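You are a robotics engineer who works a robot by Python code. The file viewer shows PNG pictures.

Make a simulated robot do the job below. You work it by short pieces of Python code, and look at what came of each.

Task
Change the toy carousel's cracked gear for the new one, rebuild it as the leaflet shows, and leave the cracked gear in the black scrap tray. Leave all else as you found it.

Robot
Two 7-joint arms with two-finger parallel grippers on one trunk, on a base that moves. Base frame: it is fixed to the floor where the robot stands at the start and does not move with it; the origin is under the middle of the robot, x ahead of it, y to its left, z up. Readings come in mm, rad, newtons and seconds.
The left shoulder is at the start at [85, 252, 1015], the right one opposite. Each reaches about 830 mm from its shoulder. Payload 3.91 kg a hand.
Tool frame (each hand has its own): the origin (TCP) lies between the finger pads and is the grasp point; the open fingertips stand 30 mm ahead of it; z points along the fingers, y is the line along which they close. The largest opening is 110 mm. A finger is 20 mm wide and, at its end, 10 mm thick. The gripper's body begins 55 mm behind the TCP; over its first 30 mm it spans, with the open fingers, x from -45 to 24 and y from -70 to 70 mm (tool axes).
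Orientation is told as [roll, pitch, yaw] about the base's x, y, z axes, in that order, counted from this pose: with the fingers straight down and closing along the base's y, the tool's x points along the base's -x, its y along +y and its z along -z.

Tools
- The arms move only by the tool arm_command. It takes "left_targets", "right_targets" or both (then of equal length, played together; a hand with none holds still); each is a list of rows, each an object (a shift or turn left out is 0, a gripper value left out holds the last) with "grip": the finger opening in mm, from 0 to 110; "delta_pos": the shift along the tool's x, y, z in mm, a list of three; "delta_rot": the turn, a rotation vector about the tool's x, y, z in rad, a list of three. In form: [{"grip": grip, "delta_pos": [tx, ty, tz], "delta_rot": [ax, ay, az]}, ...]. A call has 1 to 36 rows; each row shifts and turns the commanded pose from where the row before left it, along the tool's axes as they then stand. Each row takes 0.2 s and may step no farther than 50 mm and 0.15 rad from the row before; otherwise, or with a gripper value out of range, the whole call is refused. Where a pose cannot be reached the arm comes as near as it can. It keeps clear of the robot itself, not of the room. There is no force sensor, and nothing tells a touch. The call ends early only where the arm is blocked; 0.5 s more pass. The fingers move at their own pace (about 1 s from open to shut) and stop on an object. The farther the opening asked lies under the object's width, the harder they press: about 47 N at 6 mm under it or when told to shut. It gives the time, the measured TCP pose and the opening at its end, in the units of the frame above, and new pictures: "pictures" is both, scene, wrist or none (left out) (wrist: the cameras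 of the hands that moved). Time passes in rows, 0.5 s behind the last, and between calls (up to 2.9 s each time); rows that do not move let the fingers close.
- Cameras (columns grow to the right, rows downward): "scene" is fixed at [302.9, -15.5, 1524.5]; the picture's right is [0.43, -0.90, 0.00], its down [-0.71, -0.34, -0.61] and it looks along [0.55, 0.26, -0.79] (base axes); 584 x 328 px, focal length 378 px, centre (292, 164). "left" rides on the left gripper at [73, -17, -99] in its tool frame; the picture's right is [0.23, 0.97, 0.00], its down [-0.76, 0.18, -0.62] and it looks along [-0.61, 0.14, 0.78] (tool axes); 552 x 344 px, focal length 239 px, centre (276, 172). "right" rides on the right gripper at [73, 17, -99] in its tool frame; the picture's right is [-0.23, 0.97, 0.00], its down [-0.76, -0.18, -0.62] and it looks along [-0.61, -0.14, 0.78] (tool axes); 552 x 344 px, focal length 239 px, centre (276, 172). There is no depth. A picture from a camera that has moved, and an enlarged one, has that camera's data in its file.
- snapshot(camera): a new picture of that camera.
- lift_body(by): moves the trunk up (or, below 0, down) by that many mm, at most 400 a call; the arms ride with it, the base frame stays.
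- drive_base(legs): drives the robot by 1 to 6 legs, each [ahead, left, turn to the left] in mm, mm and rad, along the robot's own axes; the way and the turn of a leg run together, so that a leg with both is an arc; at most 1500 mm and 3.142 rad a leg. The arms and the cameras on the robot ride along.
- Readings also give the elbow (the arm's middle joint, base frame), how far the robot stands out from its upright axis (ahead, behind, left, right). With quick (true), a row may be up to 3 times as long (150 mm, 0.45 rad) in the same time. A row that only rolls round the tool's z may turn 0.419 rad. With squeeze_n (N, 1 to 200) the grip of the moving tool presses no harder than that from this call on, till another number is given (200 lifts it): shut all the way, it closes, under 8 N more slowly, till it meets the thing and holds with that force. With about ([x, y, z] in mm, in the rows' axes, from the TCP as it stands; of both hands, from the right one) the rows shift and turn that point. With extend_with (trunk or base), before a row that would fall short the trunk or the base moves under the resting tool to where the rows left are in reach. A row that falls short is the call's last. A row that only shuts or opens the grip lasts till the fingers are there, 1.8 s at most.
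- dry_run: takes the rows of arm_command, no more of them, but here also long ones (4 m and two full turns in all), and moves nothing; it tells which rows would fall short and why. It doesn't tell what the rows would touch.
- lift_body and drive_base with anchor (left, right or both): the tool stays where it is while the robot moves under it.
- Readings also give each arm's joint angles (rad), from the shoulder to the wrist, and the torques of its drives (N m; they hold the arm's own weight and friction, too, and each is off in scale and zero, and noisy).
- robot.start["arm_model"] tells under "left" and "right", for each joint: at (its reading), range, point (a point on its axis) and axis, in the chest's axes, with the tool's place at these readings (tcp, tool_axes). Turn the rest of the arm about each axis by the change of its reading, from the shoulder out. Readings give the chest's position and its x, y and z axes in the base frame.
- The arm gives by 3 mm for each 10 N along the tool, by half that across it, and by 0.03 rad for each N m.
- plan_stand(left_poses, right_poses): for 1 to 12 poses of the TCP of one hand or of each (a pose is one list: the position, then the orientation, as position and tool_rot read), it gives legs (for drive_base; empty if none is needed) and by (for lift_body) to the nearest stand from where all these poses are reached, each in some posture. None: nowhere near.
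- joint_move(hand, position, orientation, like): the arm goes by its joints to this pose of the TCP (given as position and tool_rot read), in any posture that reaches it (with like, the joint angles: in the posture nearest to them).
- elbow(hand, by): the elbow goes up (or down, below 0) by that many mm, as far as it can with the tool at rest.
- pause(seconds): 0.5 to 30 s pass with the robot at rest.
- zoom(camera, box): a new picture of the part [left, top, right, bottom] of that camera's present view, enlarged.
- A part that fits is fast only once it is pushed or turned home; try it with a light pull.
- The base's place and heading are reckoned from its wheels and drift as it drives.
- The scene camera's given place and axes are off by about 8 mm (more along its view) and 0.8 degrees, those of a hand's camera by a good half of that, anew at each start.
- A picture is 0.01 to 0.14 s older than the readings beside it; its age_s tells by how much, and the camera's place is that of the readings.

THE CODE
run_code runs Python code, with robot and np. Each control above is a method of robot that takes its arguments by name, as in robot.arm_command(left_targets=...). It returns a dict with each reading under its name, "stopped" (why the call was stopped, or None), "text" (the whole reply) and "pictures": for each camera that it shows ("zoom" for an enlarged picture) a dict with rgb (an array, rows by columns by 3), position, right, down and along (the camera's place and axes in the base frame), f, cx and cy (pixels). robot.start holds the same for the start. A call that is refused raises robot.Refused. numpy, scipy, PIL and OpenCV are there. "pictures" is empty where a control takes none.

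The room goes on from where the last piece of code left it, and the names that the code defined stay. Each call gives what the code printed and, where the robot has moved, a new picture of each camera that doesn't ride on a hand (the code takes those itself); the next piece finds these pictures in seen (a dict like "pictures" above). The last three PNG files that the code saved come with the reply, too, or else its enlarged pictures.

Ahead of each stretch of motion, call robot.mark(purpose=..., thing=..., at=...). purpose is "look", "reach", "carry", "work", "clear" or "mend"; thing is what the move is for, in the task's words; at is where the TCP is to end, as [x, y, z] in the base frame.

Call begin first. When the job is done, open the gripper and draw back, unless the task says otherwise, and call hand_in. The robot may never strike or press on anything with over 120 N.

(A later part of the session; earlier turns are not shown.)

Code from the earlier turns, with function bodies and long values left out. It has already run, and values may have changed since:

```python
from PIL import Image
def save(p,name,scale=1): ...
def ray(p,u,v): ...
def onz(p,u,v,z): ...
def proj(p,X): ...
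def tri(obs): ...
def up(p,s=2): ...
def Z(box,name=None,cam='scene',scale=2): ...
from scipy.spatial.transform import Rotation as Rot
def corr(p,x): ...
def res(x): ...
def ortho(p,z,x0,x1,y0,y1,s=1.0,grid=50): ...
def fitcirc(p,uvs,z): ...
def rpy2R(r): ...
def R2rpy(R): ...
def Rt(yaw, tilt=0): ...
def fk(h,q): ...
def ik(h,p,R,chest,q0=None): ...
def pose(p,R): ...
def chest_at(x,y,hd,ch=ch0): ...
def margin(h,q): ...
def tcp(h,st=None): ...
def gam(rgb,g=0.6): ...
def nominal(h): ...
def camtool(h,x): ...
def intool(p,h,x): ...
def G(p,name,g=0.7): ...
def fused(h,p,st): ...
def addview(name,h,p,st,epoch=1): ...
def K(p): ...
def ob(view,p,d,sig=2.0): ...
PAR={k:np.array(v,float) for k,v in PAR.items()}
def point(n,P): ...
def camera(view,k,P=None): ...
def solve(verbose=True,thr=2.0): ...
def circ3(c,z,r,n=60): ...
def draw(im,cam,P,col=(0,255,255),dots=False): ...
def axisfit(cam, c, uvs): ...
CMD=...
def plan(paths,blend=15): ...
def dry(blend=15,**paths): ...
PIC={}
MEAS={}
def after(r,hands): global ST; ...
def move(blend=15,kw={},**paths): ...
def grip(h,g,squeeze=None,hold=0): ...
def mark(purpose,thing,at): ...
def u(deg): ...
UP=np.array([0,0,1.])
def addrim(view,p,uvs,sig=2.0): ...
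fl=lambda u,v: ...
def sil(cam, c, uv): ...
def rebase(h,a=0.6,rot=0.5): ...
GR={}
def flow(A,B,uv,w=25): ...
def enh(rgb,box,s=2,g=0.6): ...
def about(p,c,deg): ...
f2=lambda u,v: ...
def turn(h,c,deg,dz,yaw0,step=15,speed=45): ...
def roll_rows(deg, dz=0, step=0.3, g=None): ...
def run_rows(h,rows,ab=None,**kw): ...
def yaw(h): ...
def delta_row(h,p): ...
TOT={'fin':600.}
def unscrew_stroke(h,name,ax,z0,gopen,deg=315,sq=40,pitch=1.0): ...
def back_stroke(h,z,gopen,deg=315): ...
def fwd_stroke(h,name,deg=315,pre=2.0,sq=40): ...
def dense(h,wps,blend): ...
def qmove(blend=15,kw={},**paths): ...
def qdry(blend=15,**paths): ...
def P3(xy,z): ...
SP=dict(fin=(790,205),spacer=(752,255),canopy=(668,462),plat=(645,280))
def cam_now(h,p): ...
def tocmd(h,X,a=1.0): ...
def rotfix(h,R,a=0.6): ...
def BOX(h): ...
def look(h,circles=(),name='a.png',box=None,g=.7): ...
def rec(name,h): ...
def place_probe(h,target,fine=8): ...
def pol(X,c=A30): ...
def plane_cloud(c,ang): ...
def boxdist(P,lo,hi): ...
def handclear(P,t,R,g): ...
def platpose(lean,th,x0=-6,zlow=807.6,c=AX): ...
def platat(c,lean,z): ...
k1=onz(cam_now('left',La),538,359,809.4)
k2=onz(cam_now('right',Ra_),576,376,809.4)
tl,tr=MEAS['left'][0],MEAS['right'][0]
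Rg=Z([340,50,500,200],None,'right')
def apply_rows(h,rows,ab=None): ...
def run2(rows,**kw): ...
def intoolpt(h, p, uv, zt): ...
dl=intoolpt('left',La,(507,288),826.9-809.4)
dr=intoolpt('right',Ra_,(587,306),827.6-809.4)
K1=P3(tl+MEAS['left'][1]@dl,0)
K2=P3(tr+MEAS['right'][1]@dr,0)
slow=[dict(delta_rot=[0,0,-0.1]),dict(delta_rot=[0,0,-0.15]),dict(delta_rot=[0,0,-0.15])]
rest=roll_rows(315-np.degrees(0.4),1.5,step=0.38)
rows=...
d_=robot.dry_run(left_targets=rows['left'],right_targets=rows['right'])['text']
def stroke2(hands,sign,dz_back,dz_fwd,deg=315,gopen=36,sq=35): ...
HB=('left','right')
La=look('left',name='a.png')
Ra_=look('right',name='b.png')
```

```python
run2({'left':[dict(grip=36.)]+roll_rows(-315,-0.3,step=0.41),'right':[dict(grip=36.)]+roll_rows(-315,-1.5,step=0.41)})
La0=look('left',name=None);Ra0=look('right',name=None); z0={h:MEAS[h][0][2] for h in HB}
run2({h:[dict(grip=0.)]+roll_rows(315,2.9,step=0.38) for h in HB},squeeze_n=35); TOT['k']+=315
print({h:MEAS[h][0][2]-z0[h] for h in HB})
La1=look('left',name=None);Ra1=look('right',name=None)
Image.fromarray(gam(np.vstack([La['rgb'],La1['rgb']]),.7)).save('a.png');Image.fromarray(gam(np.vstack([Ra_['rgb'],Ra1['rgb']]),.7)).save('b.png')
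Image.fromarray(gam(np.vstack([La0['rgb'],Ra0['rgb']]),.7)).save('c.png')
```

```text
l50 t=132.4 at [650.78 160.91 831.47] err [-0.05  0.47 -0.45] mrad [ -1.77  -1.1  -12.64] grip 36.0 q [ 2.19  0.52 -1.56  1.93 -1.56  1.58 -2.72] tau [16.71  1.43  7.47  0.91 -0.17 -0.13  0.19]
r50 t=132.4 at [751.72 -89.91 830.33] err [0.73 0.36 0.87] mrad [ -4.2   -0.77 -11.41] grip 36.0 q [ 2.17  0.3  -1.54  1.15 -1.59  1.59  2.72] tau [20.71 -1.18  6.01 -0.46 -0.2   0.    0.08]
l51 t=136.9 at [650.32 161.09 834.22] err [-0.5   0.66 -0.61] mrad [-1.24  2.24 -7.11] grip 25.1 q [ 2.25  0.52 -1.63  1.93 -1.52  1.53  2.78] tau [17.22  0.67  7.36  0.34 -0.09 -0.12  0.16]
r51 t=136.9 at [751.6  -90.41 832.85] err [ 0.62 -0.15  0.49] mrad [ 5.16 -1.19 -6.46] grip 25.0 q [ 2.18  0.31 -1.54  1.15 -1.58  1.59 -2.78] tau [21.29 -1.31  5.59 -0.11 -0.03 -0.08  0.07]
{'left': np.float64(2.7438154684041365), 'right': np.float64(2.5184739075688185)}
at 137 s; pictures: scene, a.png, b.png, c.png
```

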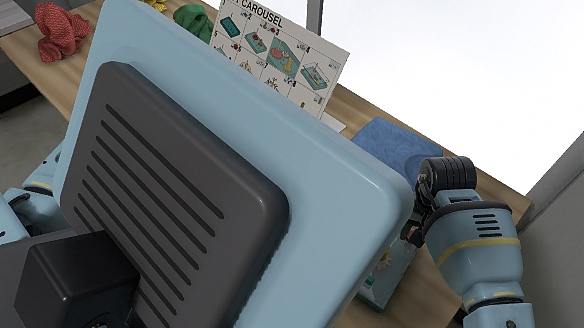

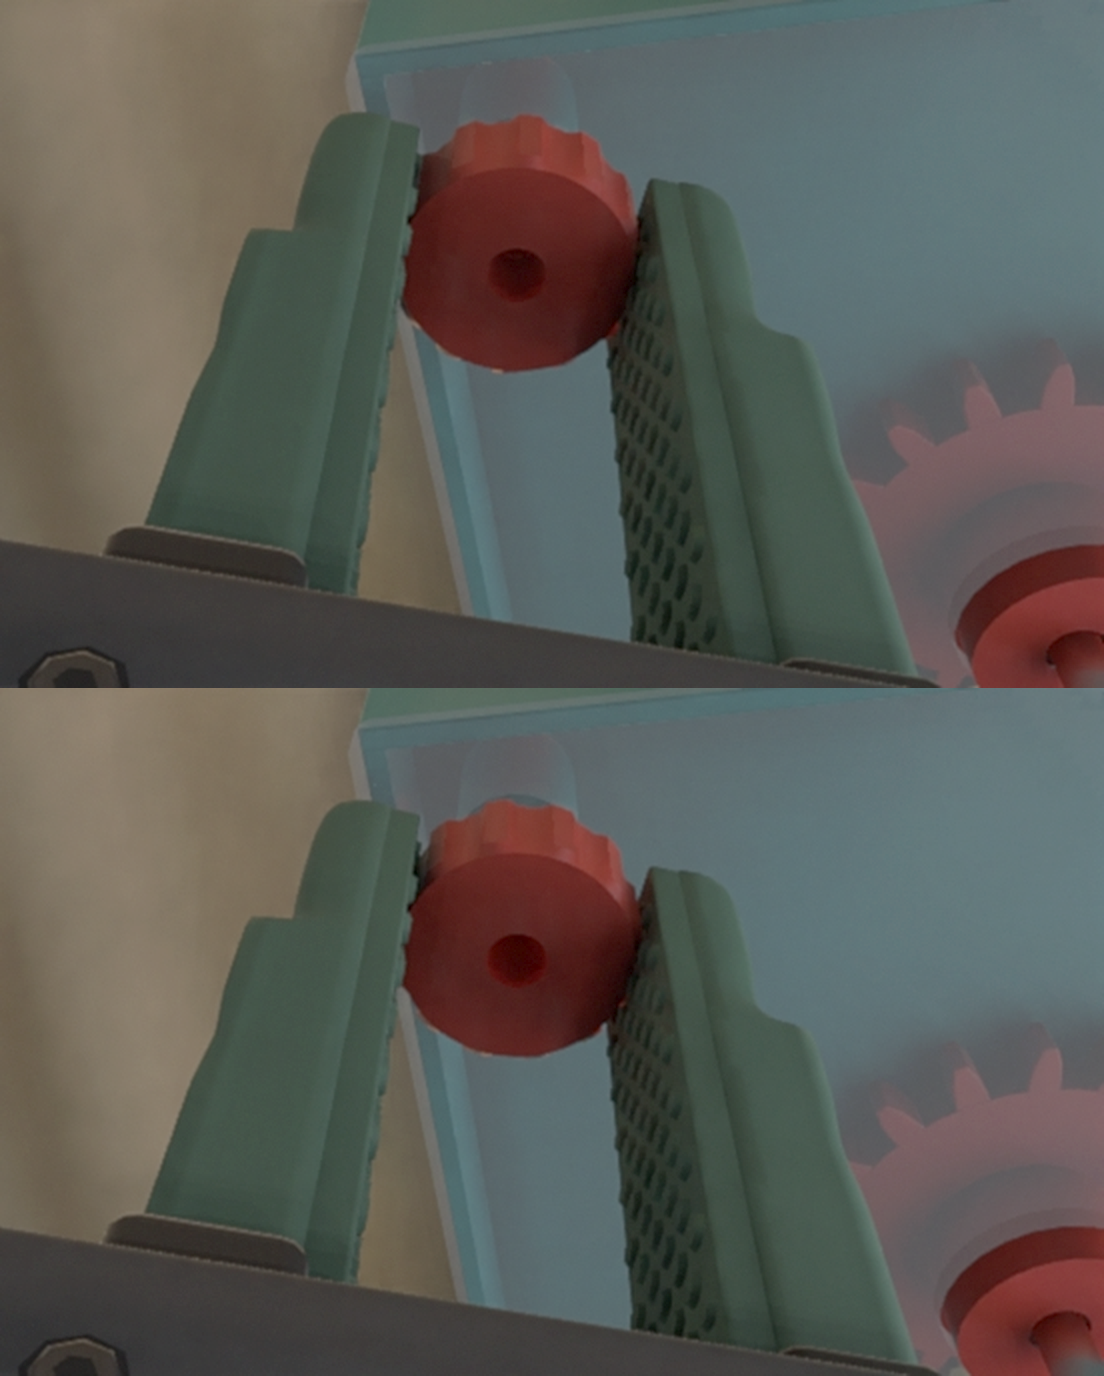

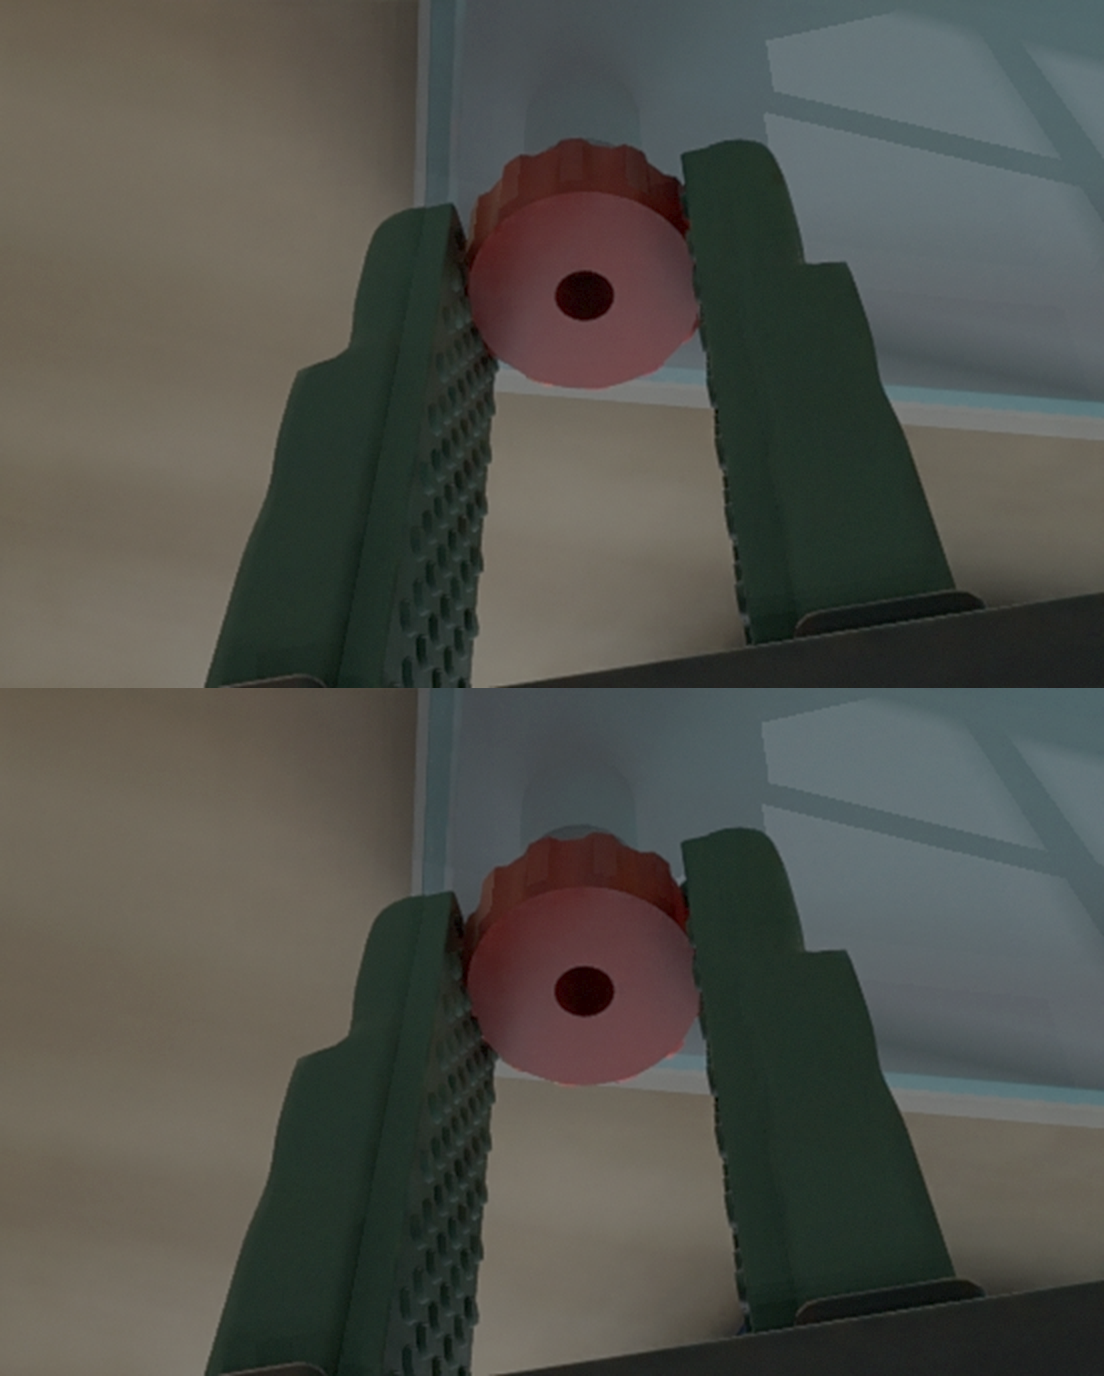

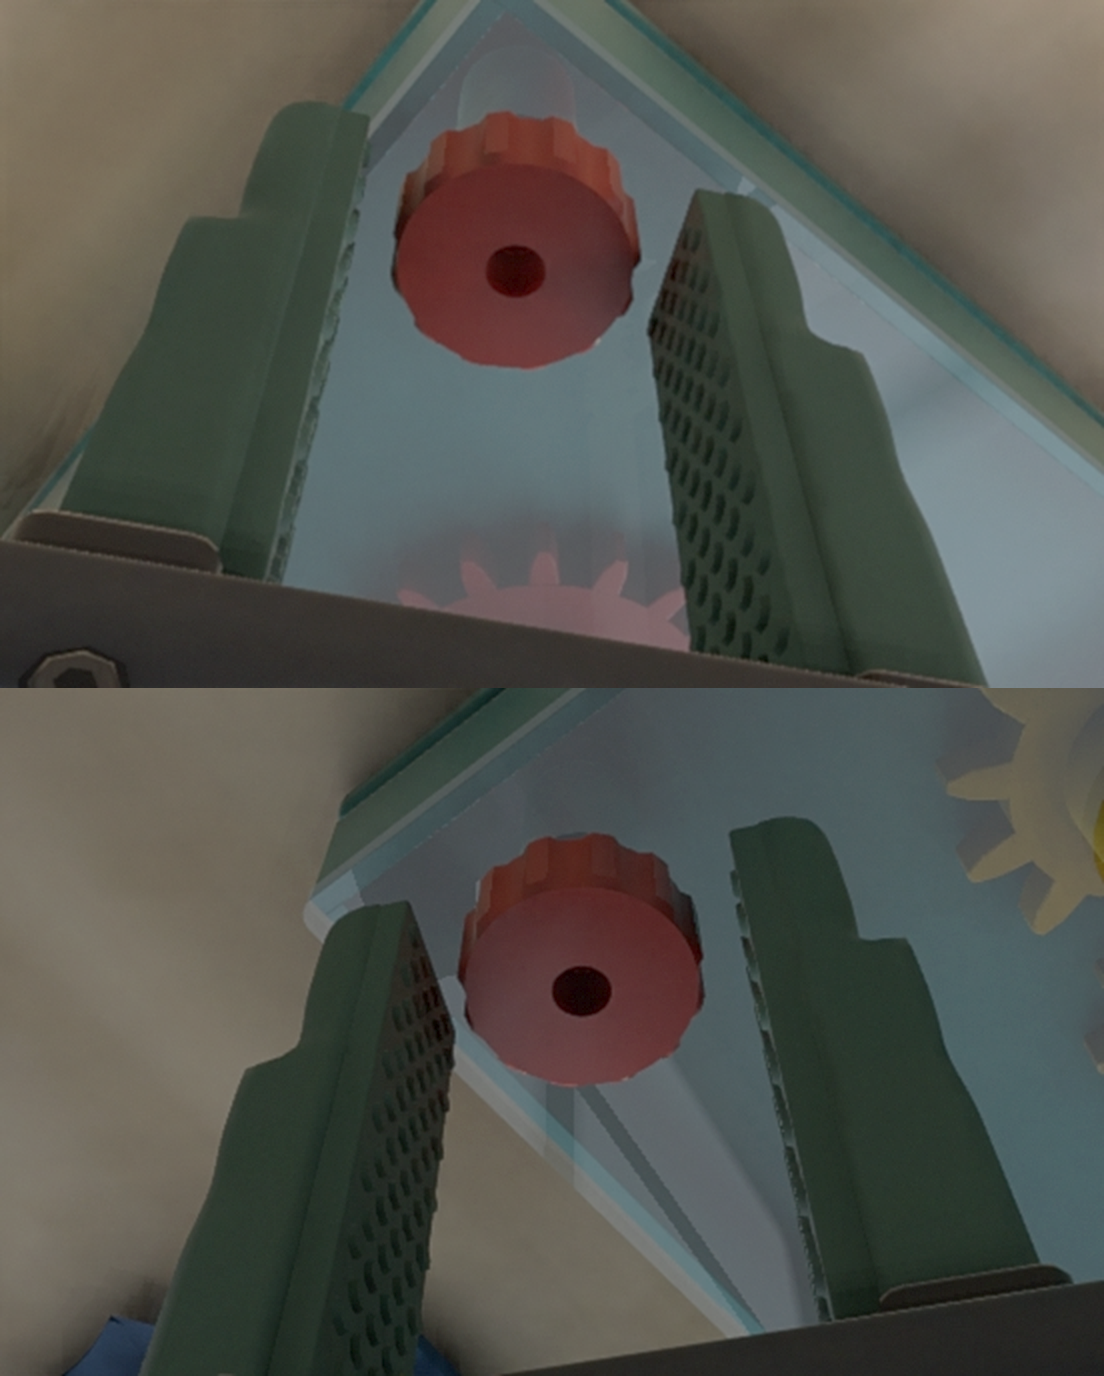

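```python
for h in HB: CMD[h][1]=Rot.from_rotvec([0,0,-0.009]).as_matrix()@CMD[h][1]
CMD['left'][0]+=[-0.2,0.4,-0.6]; CMD['right'][0]+=[0.6,0,0.6]
rec('k1','left');rec('k2','right')
SP['k1']=(560,148);SP['k2']=(700,-162)
pl_,pr_=CMD['left'][0],CMD['right'][0]
wl=[(pl_+8*UP,None,None,5),(pl_+24*UP,None,None,14),(P3((580,151),852),None,None),(P3(SP['k1'],825),None,None,25),(P3(SP['k1'],796.8),None,None,10)]
wr=[(pr_+8*UP,None,None,5),(pr_+24*UP,None,None,14),(P3((708,-152),852),None,None),(P3(SP['k2'],825),None,None,25),(P3(SP['k2'],795.6),None,None,10)]
dry(left=wl,right=wr,blend=8)
mark('carry','red thumb nuts',P3(SP['k1'],795))
move(left=wl,right=wr,blend=8)
look('left',name='a.png',box=[100,0,450,220]);look('right',name='b.png',box=[100,0,450,220]);
```

```text
11 rows: every row is in reach
l52 t=139.5 at [560.08 148.57 797.84] err [0.08 0.57 1.04] mrad [ 0.56  1.83 -0.6 ] grip 25.1 q [ 2.77  0.19 -2.24  2.14 -1.27  0.85  3.  ] tau [14.23  3.35  4.75 -1.55 -0.26 -0.1   0.16]
r52 t=139.5 at [ 699.73 -163.13  796.08] err [-0.27 -1.13  0.48] mrad [-1.91  2.2  -0.32] grip 25.0 q [ 2.13  0.56 -1.58  1.39 -1.6   1.53 -2.8 ] tau [19.77 -0.94  7.16 -0.65 -0.09 -0.02  0.03]
at 140 s; pictures: scene, a.png, b.png
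```

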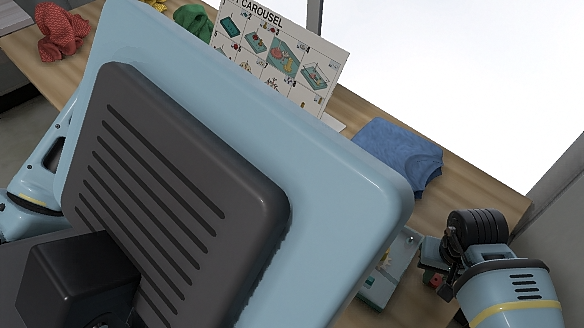

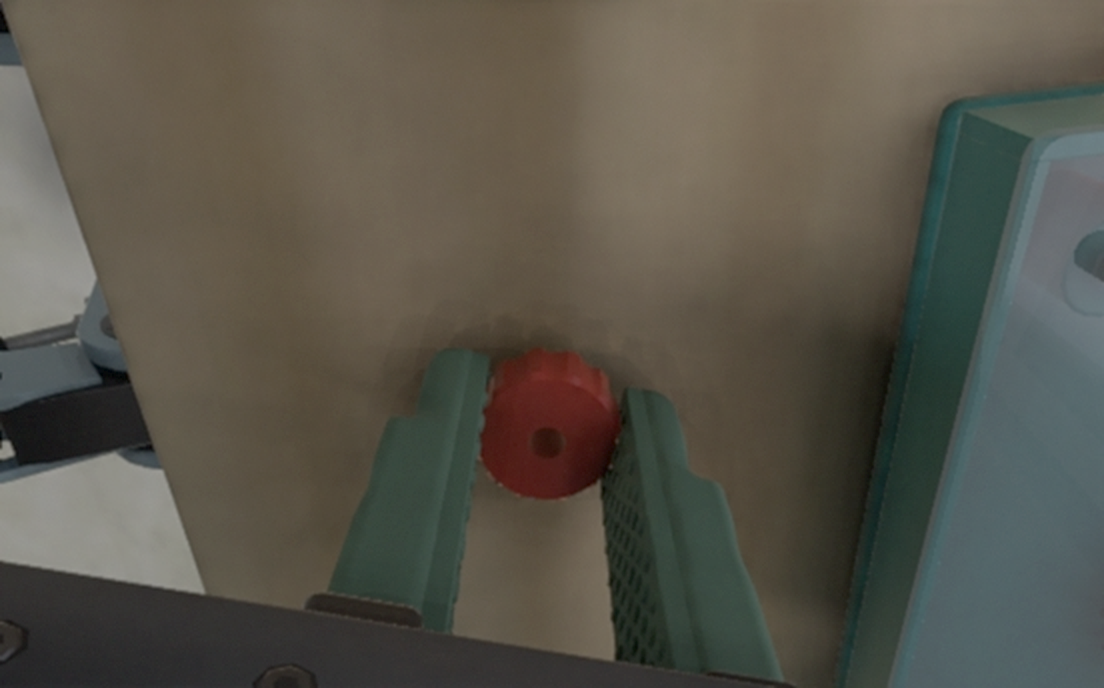

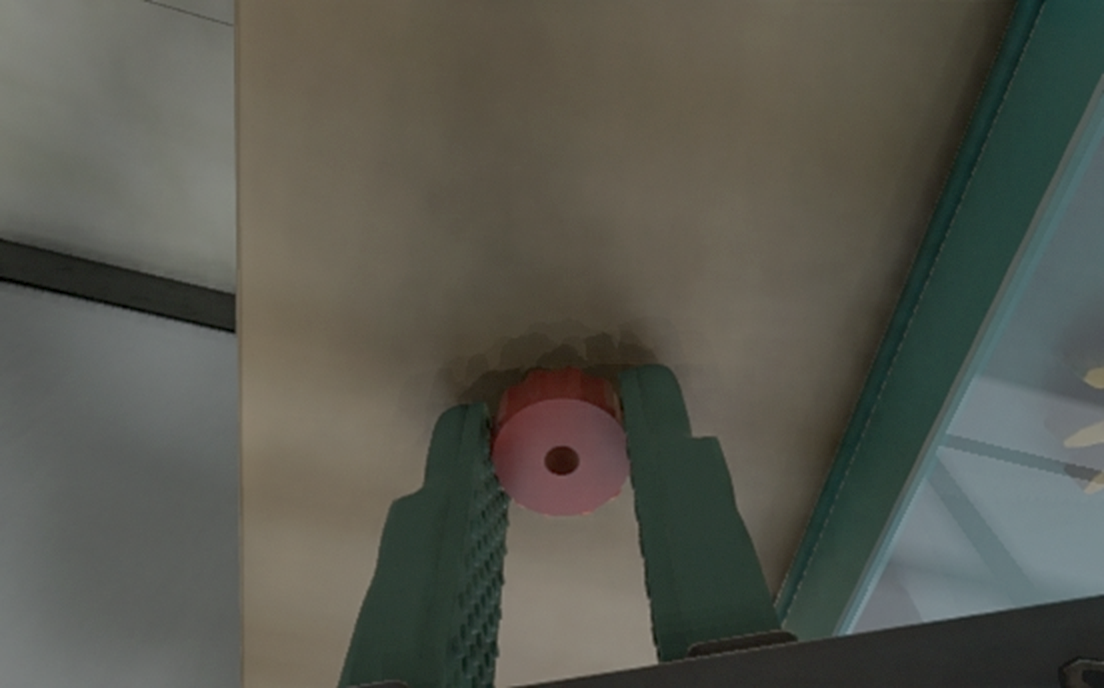

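```python
move(left=[(CMD['left'][0]-3.3*UP,None,None,3)],right=[(CMD['right'][0]-2.8*UP,None,None,3)])
```

```text
l53 t=140.3 at [559.81 147.98 795.02] err [-0.19 -0.02  1.52] mrad [-1.12  1.48 -1.64] grip 25.1 q [ 2.76  0.18 -2.24  2.14 -1.28  0.85  3.01] tau [13.68  3.51  3.86 -1.47 -0.26 -0.15  0.16]
r53 t=140.3 at [ 700.91 -161.23  792.77] err [ 0.91  0.77 -0.03] mrad [-1.21  3.21  1.27] grip 25.0 q [ 2.13  0.56 -1.58  1.39 -1.61  1.52 -2.8 ] tau [19.02 -0.74  6.44 -0.74 -0.18 -0.08  0.06]
at 140 s; pictures: scene
```

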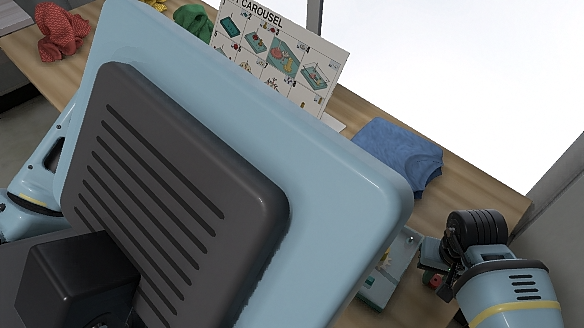

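```python
rec('k1_park','left');rec('k2_park','right')
mark('clear','red thumb nuts',P3(SP['k1'],850))
run2({h:[dict(grip=37.,delta_pos=[0,0,-0.5]),dict(grip=37.)] for h in HB})
for h,k in(('left','k1_park'),('right','k2_park')): GR[k]['open']=(look(h,name=None),MEAS[h],[CMD[h][0].copy(),CMD[h][1].copy()])
Image.fromarray(gam(np.vstack([GR['k1_park']['open'][0]['rgb'],GR['k2_park']['open'][0]['rgb']]),.7)).save('c.png')
HD=np.array([630.8,-22.5,0])
wl=[(P3(SP['k1'],835),None,None,25),(P3((580,220),910),Rt(160),None),(P3((615,305),935),Rt(80),38)]
wr=[(P3(SP['k2'],835),None,None,25),(P3((665,-110),885),Rt(-45),None),(HD+885*UP,Rt(-100),30),(HD+865*UP,None,None,25)]
qdry(left=wl,right=wr)
mark('reach','clear lid',HD+826*UP)
qmove(left=wl,right=wr)
Rh=look('right',name='a.png',box=[150,20,552,230]); G(up(PIC['left']),'b.png')
```

```text
l54 t=141.1 at [560.05 148.04 794.95] err [0.05 0.04 0.95] mrad [-1.23  2.4  -1.38] grip 37.4 q [ 2.76  0.19 -2.24  2.14 -1.28  0.85  3.01] tau [14.94  2.75  4.85 -1.15 -0.14 -0.16  0.2 ]
r54 t=141.1 at [ 700.81 -161.29  792.67] err [ 0.81  0.71 -0.63] mrad [-1.28  3.18  1.17] grip 37.0 q [ 2.13  0.56 -1.58  1.39 -1.61  1.52 -2.79] tau [19.6  -1.13  6.7  -0.62 -0.13  0.01  0.06]
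13 rows: every row is in reach
l55 t=144.2 at [614.55 304.17 935.09] err [-0.45 -0.83  0.09] mrad [-4.54  0.49 -2.2 ] grip 37.4 q [ 2.6   0.96 -1.64  2.27 -1.21  1.62 -0.12] tau [11.97 -1.42  5.72 -1.31 -0.26 -0.28  0.24]
r55 t=144.2 at [629.73 -22.87 864.32] err [-1.07 -0.37 -0.68] mrad [-4.33 -0.19  2.3 ] grip 30.0 q [ 2.27  0.47 -1.56  1.78 -1.48  1.61 -0.4 ] tau [17.04 -1.12  6.72 -1.48 -0.22 -0.14  0.04]
at 144 s; pictures: scene, c.png, a.png, b.png
```

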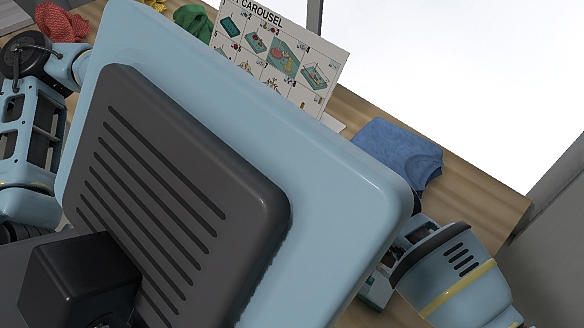

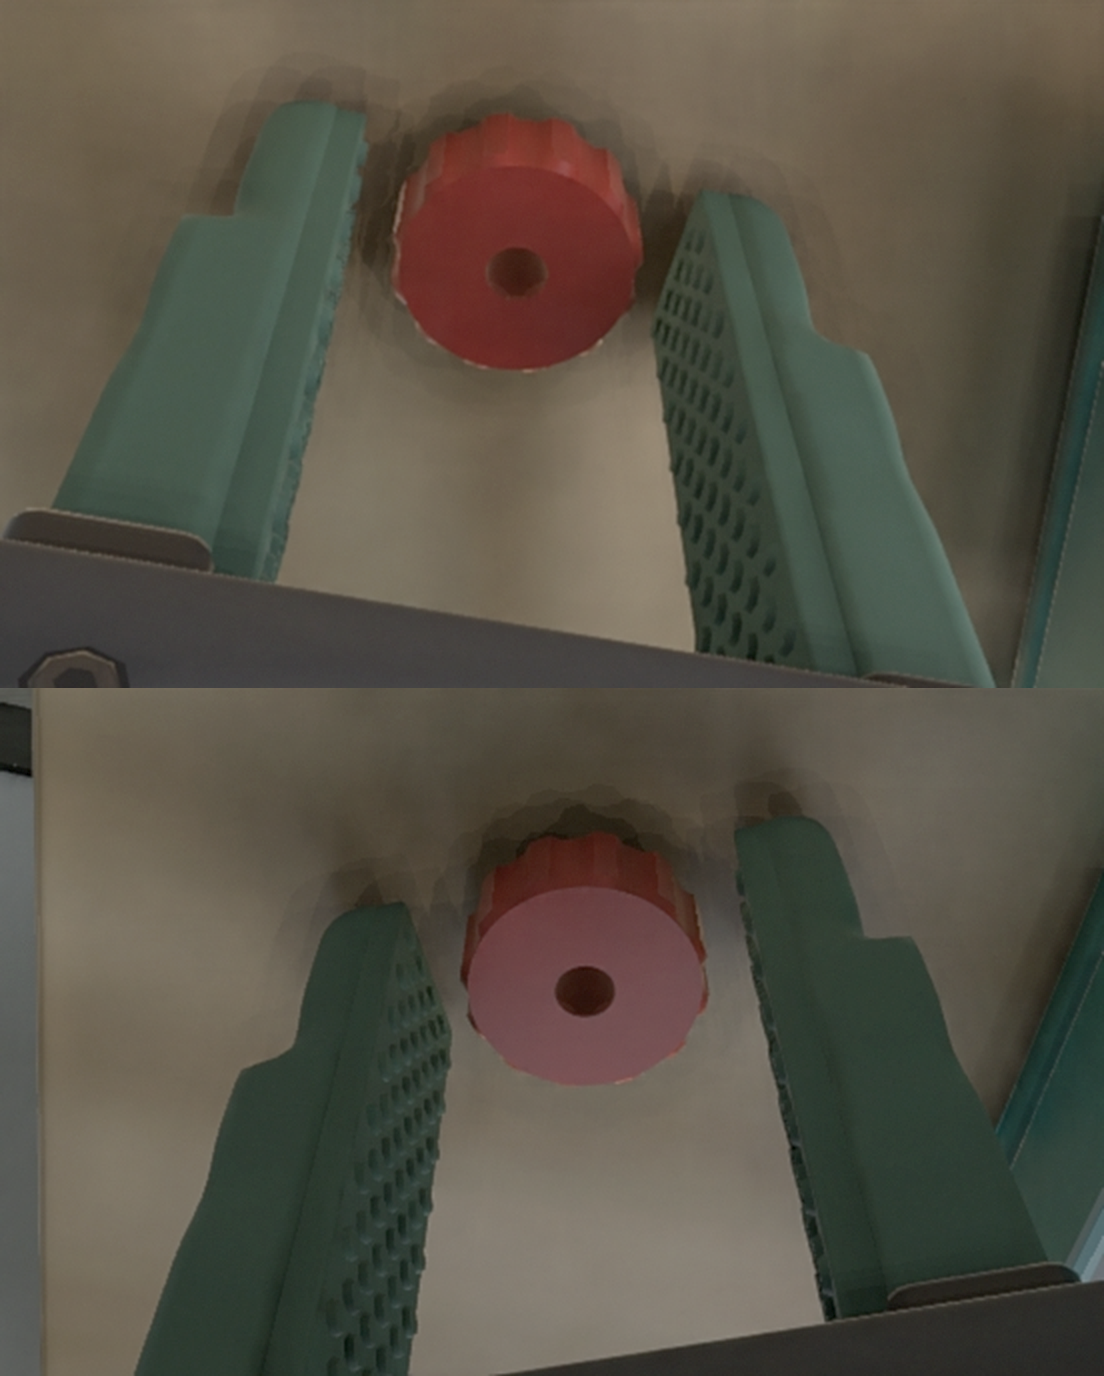

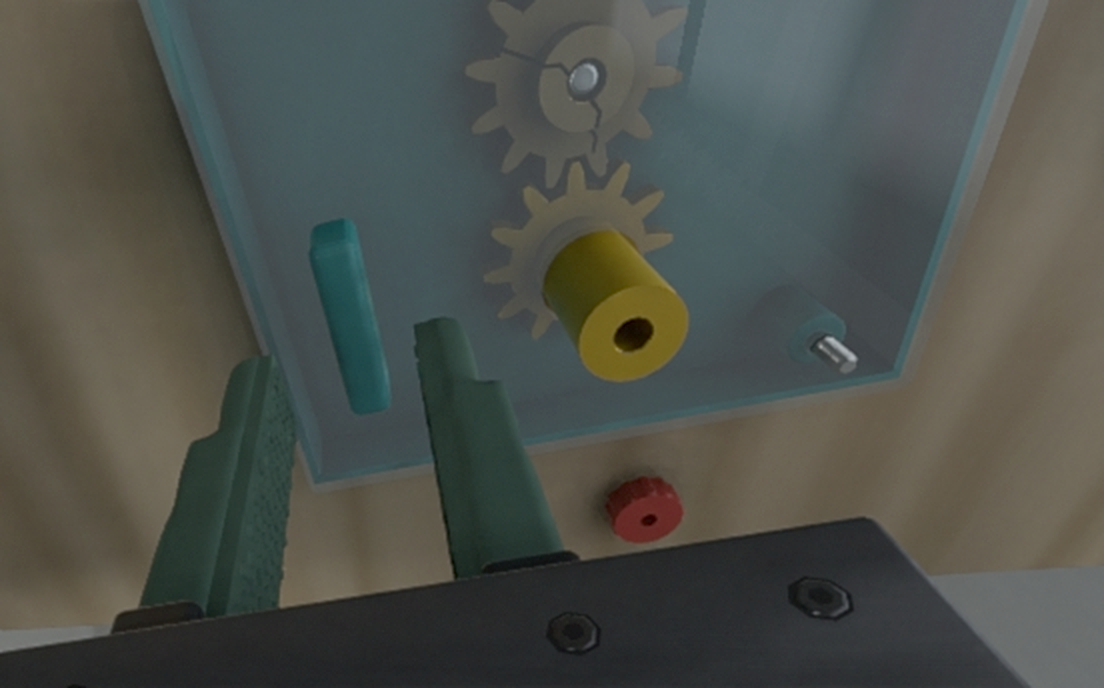

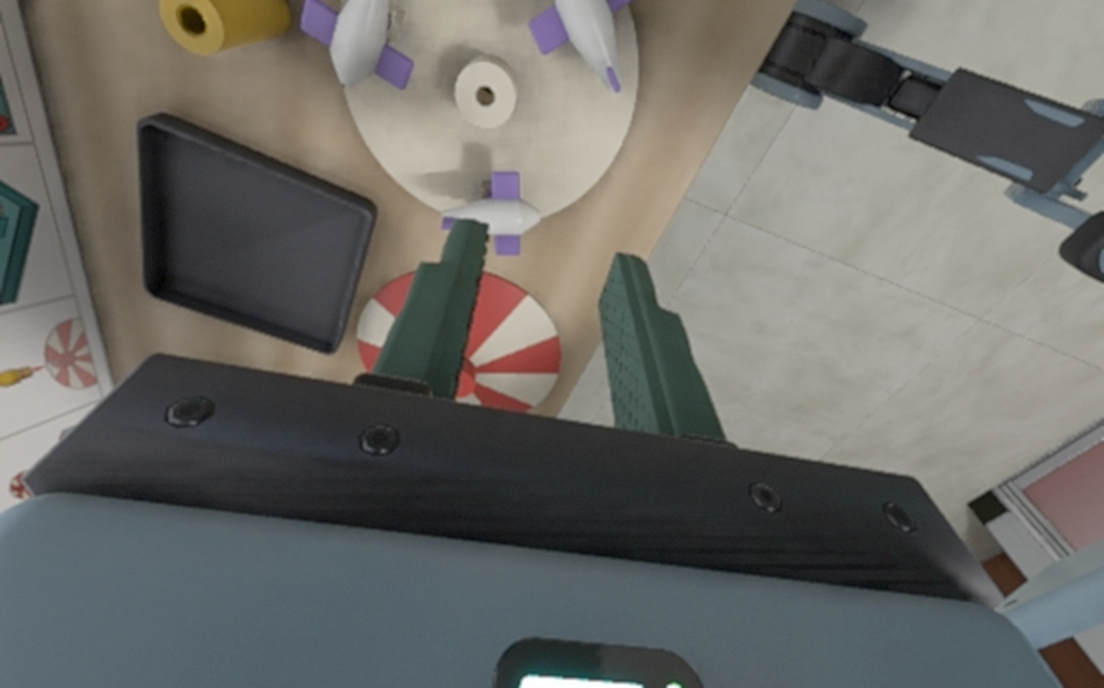

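```python
Rh2=Z([225,75,317,155],None,'right'); G(Rh2,'a.png')
Rg2=Z([290,0,400,100],None,'right'); G(Rg2,'b.png',.6); Vg2=MEAS['right'][2]
cam=cam_now('right',Rh)
print('stud2 top',onz(cam,848,365,805.4),'yt',onz(cam,633,334,825.3),'idler pin',onz(cam,585,77,783))
print('corners',onz(cam,318,483,789.3),onz(cam,903,377,789.3))
```

```text
stud2 top [750.27 -89.24 805.4 ] yt [692.18 -43.17 825.3 ] idler pin [701.55   2.82 783.  ]
corners [592.76 -81.78 789.3 ] [ 775.44 -114.49  789.3 ]
at 144 s; pictures: a.png, b.png
```

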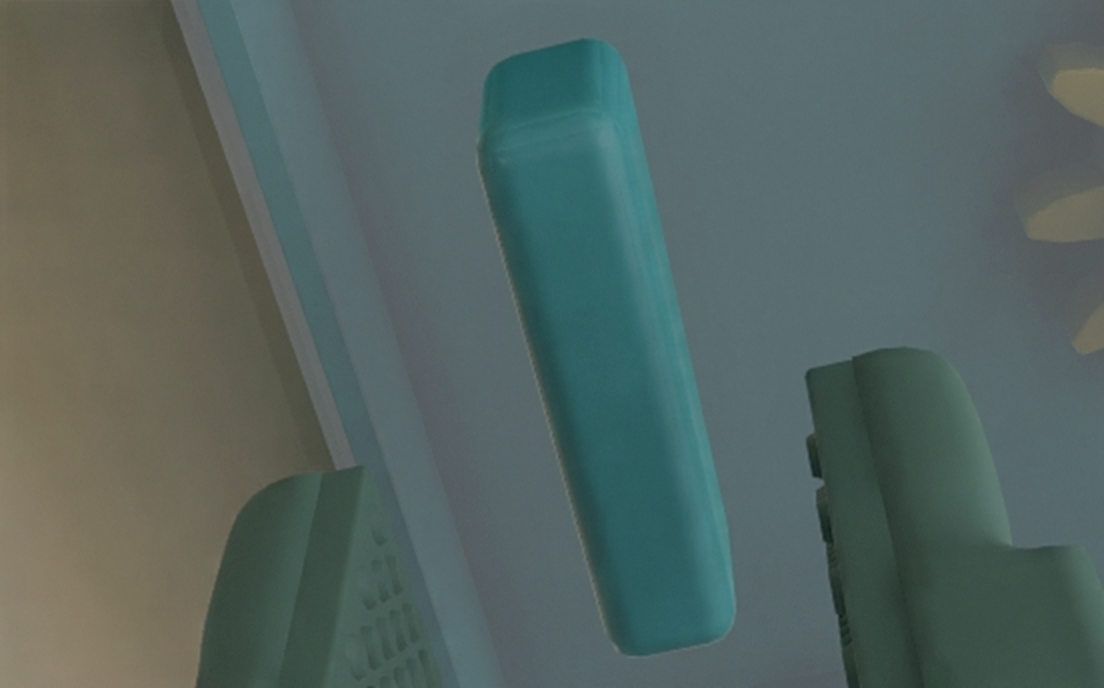

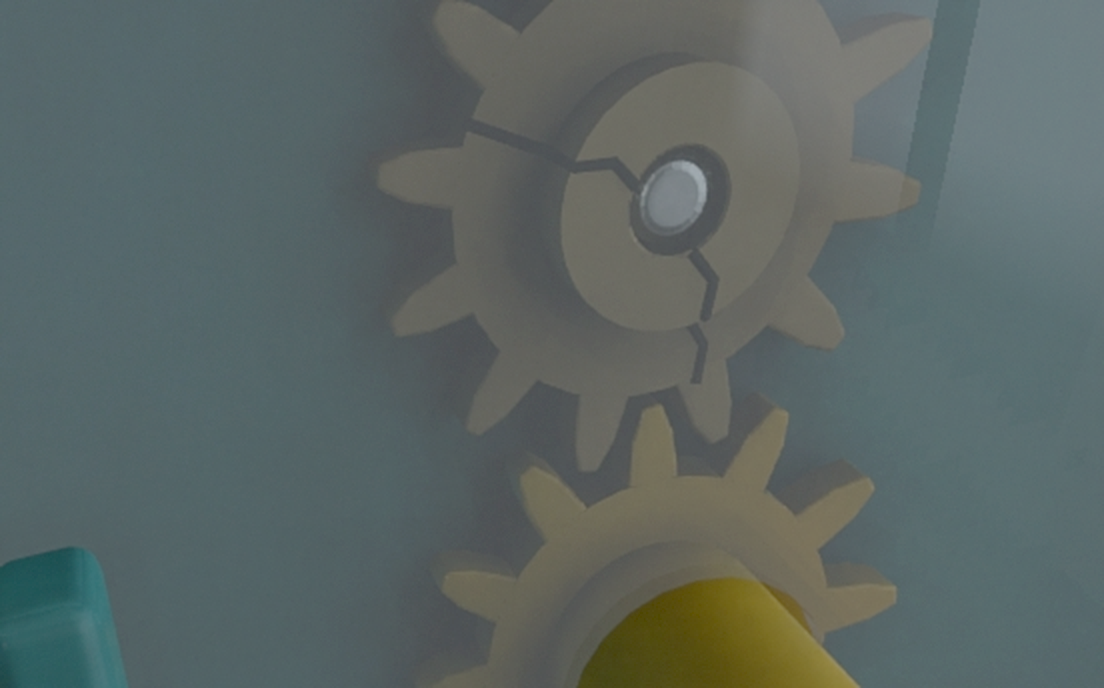

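```python
cam=cam_now('right',Rh2)
Q=[onz(cam,*uv,809) for uv in[(478,150),(622,118),(610,650),(735,622)]]; print(Q)
e1=(Q[0]+Q[1])/2;e2=(Q[2]+Q[3])/2; ang=np.degrees(np.arctan2(*(e1-e2)[1::-1])); print((e1+e2)/2,ang,np.linalg.norm(Q[0]-Q[1]))
HD=P3((e1+e2)/2,0)+9*u(79.9)
move(right=[(tocmd('right',HD+826*UP,0.6),rotfix('right',Rt(-100.1)),22,16)])
Rh3=look('right',name='a.png')
```

```text
[array([627.73,  -1.59, 809.  ]), array([638.78,  -3.66, 809.  ]), array([619.25, -47.65, 809.  ]), array([630.68, -49.32, 809.  ])]
[629.11 -25.56 809.  ] 79.75270207246031 11.245920315788675
r56 t=145.6 at [630.41 -16.63 826.38] err [-0.92 -0.16 -0.03] mrad [2.86 0.29 2.04] grip 22.2 q [ 2.21  0.46 -1.59  1.78 -1.55  1.55 -0.39] tau [18.12 -1.44  7.11 -1.18 -0.1   0.01  0.04]
at 146 s; pictures: scene, a.png
```

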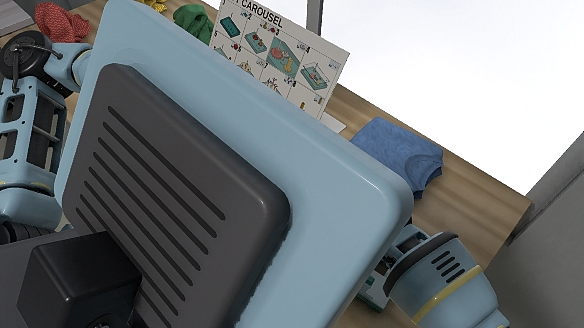

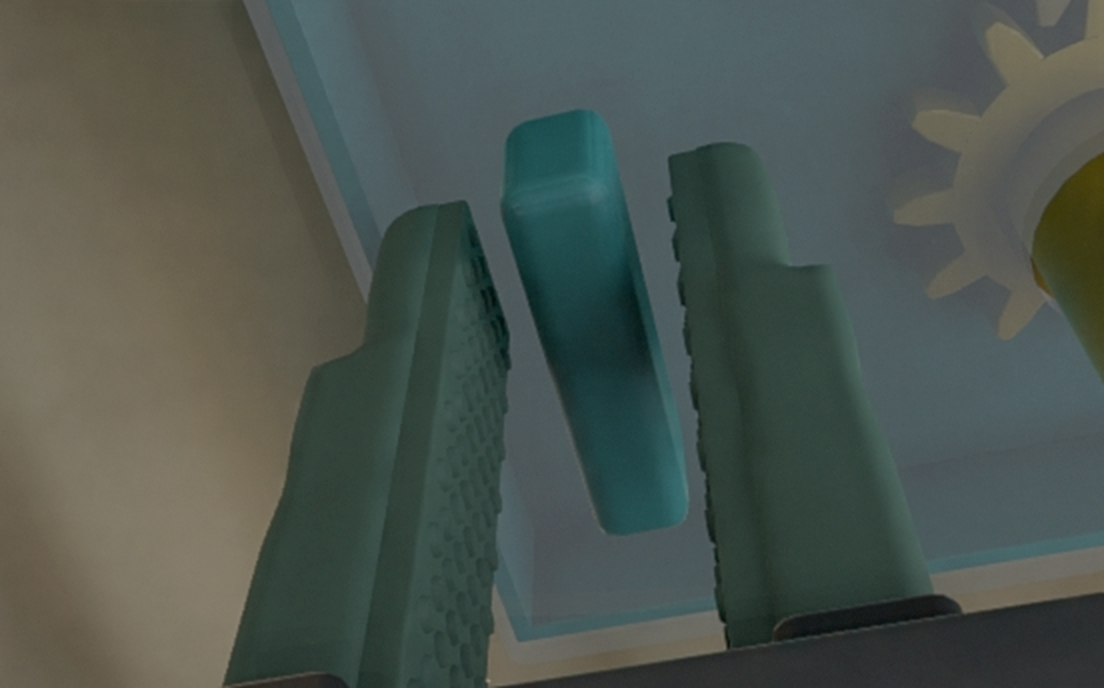

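```python
Q=[intoolpt('right',Rh3,uv,826.4-809) for uv in[(501,212),(611,190),(599,526),(688,510)]]; print(Q)
dy=np.mean([q[1] for q in Q]); print(dy)
mark('carry','clear lid',[470,-250,960])
run_rows('right',[dict(delta_pos=[0,float(dy),0.5]),dict(grip=0.)],squeeze_n=200)
rec('lid','right'); GR['lid']['wide']=look('right',name='a.png',box=[150,20,552,230]); GR['lid']['stud']=Z([440,110,532,190],None,'right')
move(right=[(CMD['right'][0]+9*UP,None,None,4)])
Rw=look('right',name='b.png',box=[150,20,552,230]); St=Z([440,110,532,190],None,'right')
Image.fromarray(gam(np.vstack([GR['lid']['stud']['rgb'],St['rgb']]),.7)).save('c.png')
```

```text
[array([13.61, -6.01, 17.4 ]), array([13.45,  5.68, 17.4 ]), array([-32.08,  -5.71,  17.4 ]), array([-32.01,   5.69,  17.4 ])]
-0.08983362279852392
r57 t=146.4 at [630.58 -16.59 825.97] err [-0.66 -0.13  0.07] mrad [ 2.69 -0.68  2.15] grip 11.4 q [ 2.21  0.46 -1.59  1.78 -1.55  1.55 -0.39] tau [17.74 -1.32  7.06 -1.08 -0.09 -0.01  0.06]
r58 t=147.5 at [629.94 -16.35 834.56] err [-1.3   0.11 -0.35] mrad [0.   4.28 2.99] grip 11.4 q [ 2.22  0.46 -1.58  1.78 -1.53  1.57 -0.39] tau [18.69 -0.75  8.22 -0.79 -0.17 -0.15  0.11]
at 147 s; pictures: scene, a.png, b.png, c.png
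```

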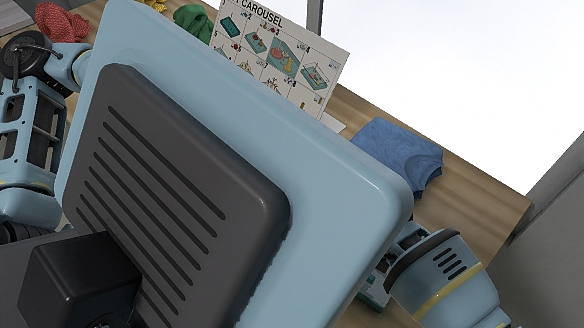

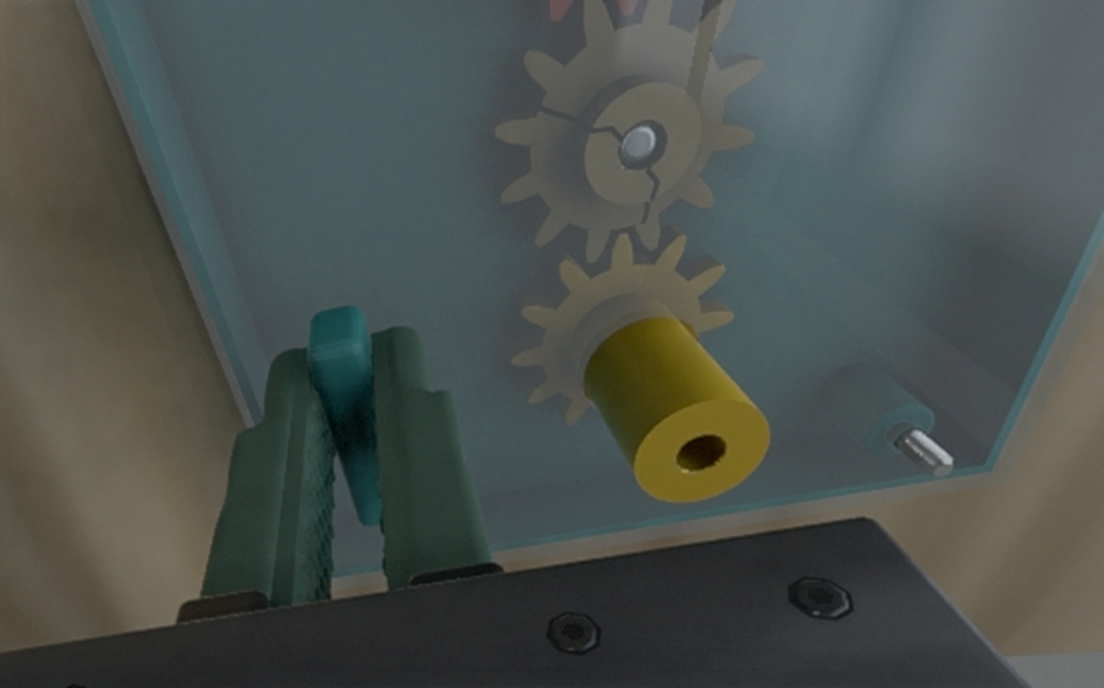

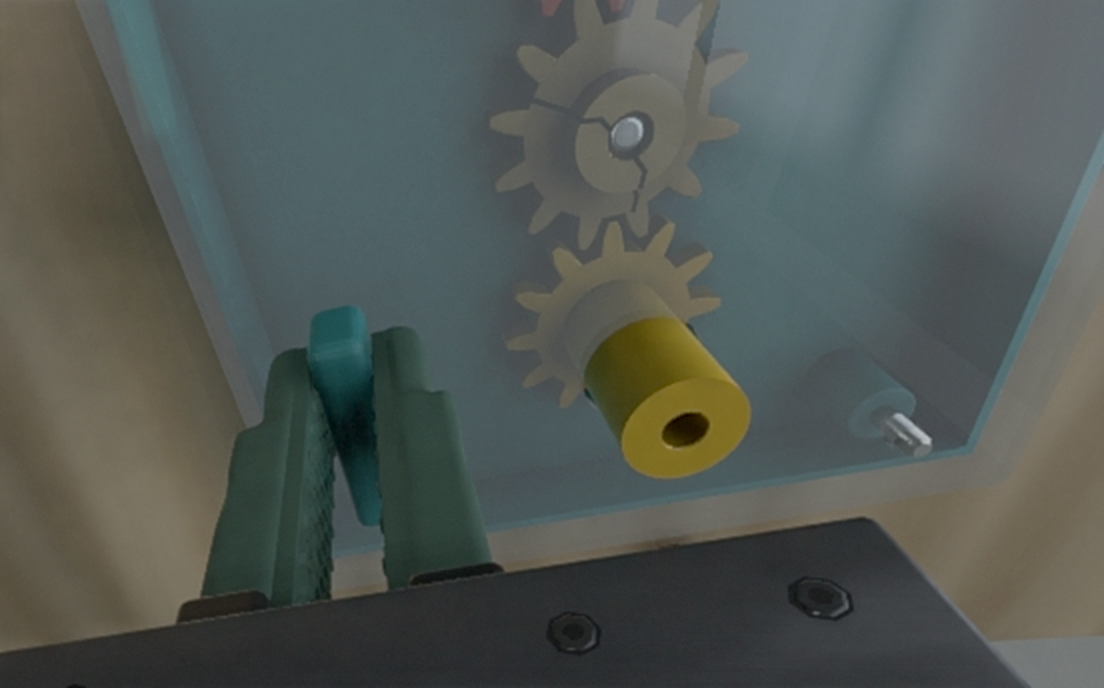

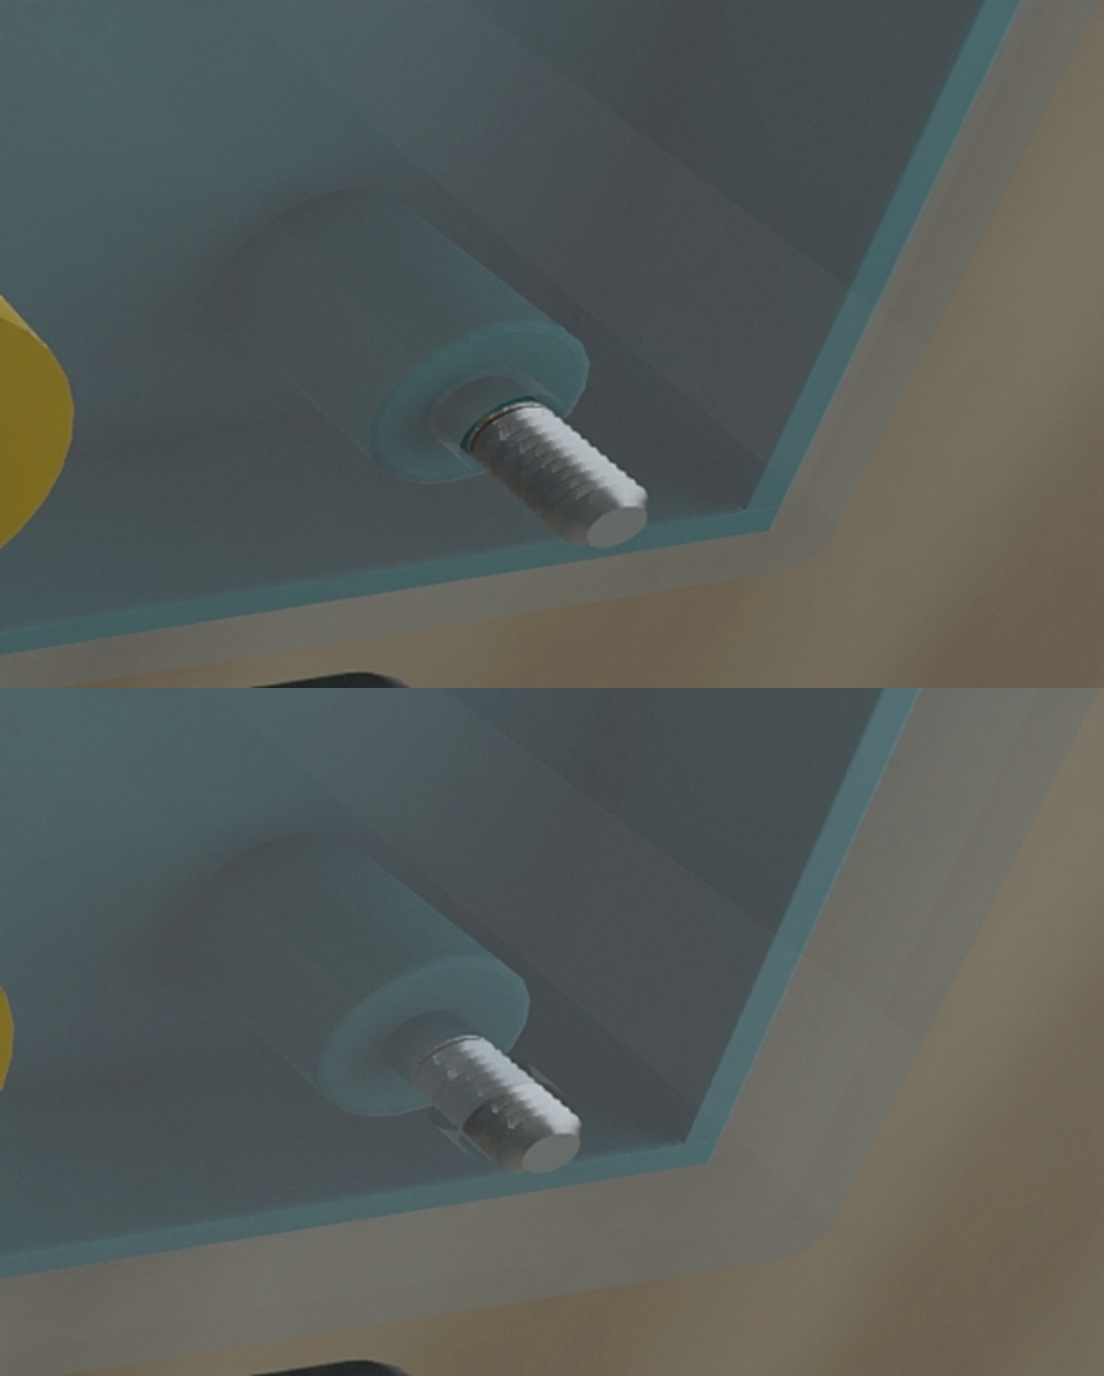

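```python
p=CMD['right'][0]
GR['lid']['cmd9']=p.copy()
move(right=[(P3(p,872),None,None,7),(P3(p,986),None,None,22)],blend=0)
GR['lid']['top']=(look('right',name='a.png',box=[150,0,552,230]),MEAS['right'],CMD['right'][0].copy())
```

```text
r59 t=150.2 at [631.5  -15.37 986.14] err [0.26 1.08 0.14] mrad [0.2  2.02 2.99] grip 11.4 q [ 2.44  0.42 -1.42  1.65 -1.31  1.79 -0.42] tau [18.59 -1.55  7.51 -2.99 -0.24 -0.19  0.07]
at 150 s; pictures: scene, a.png
```

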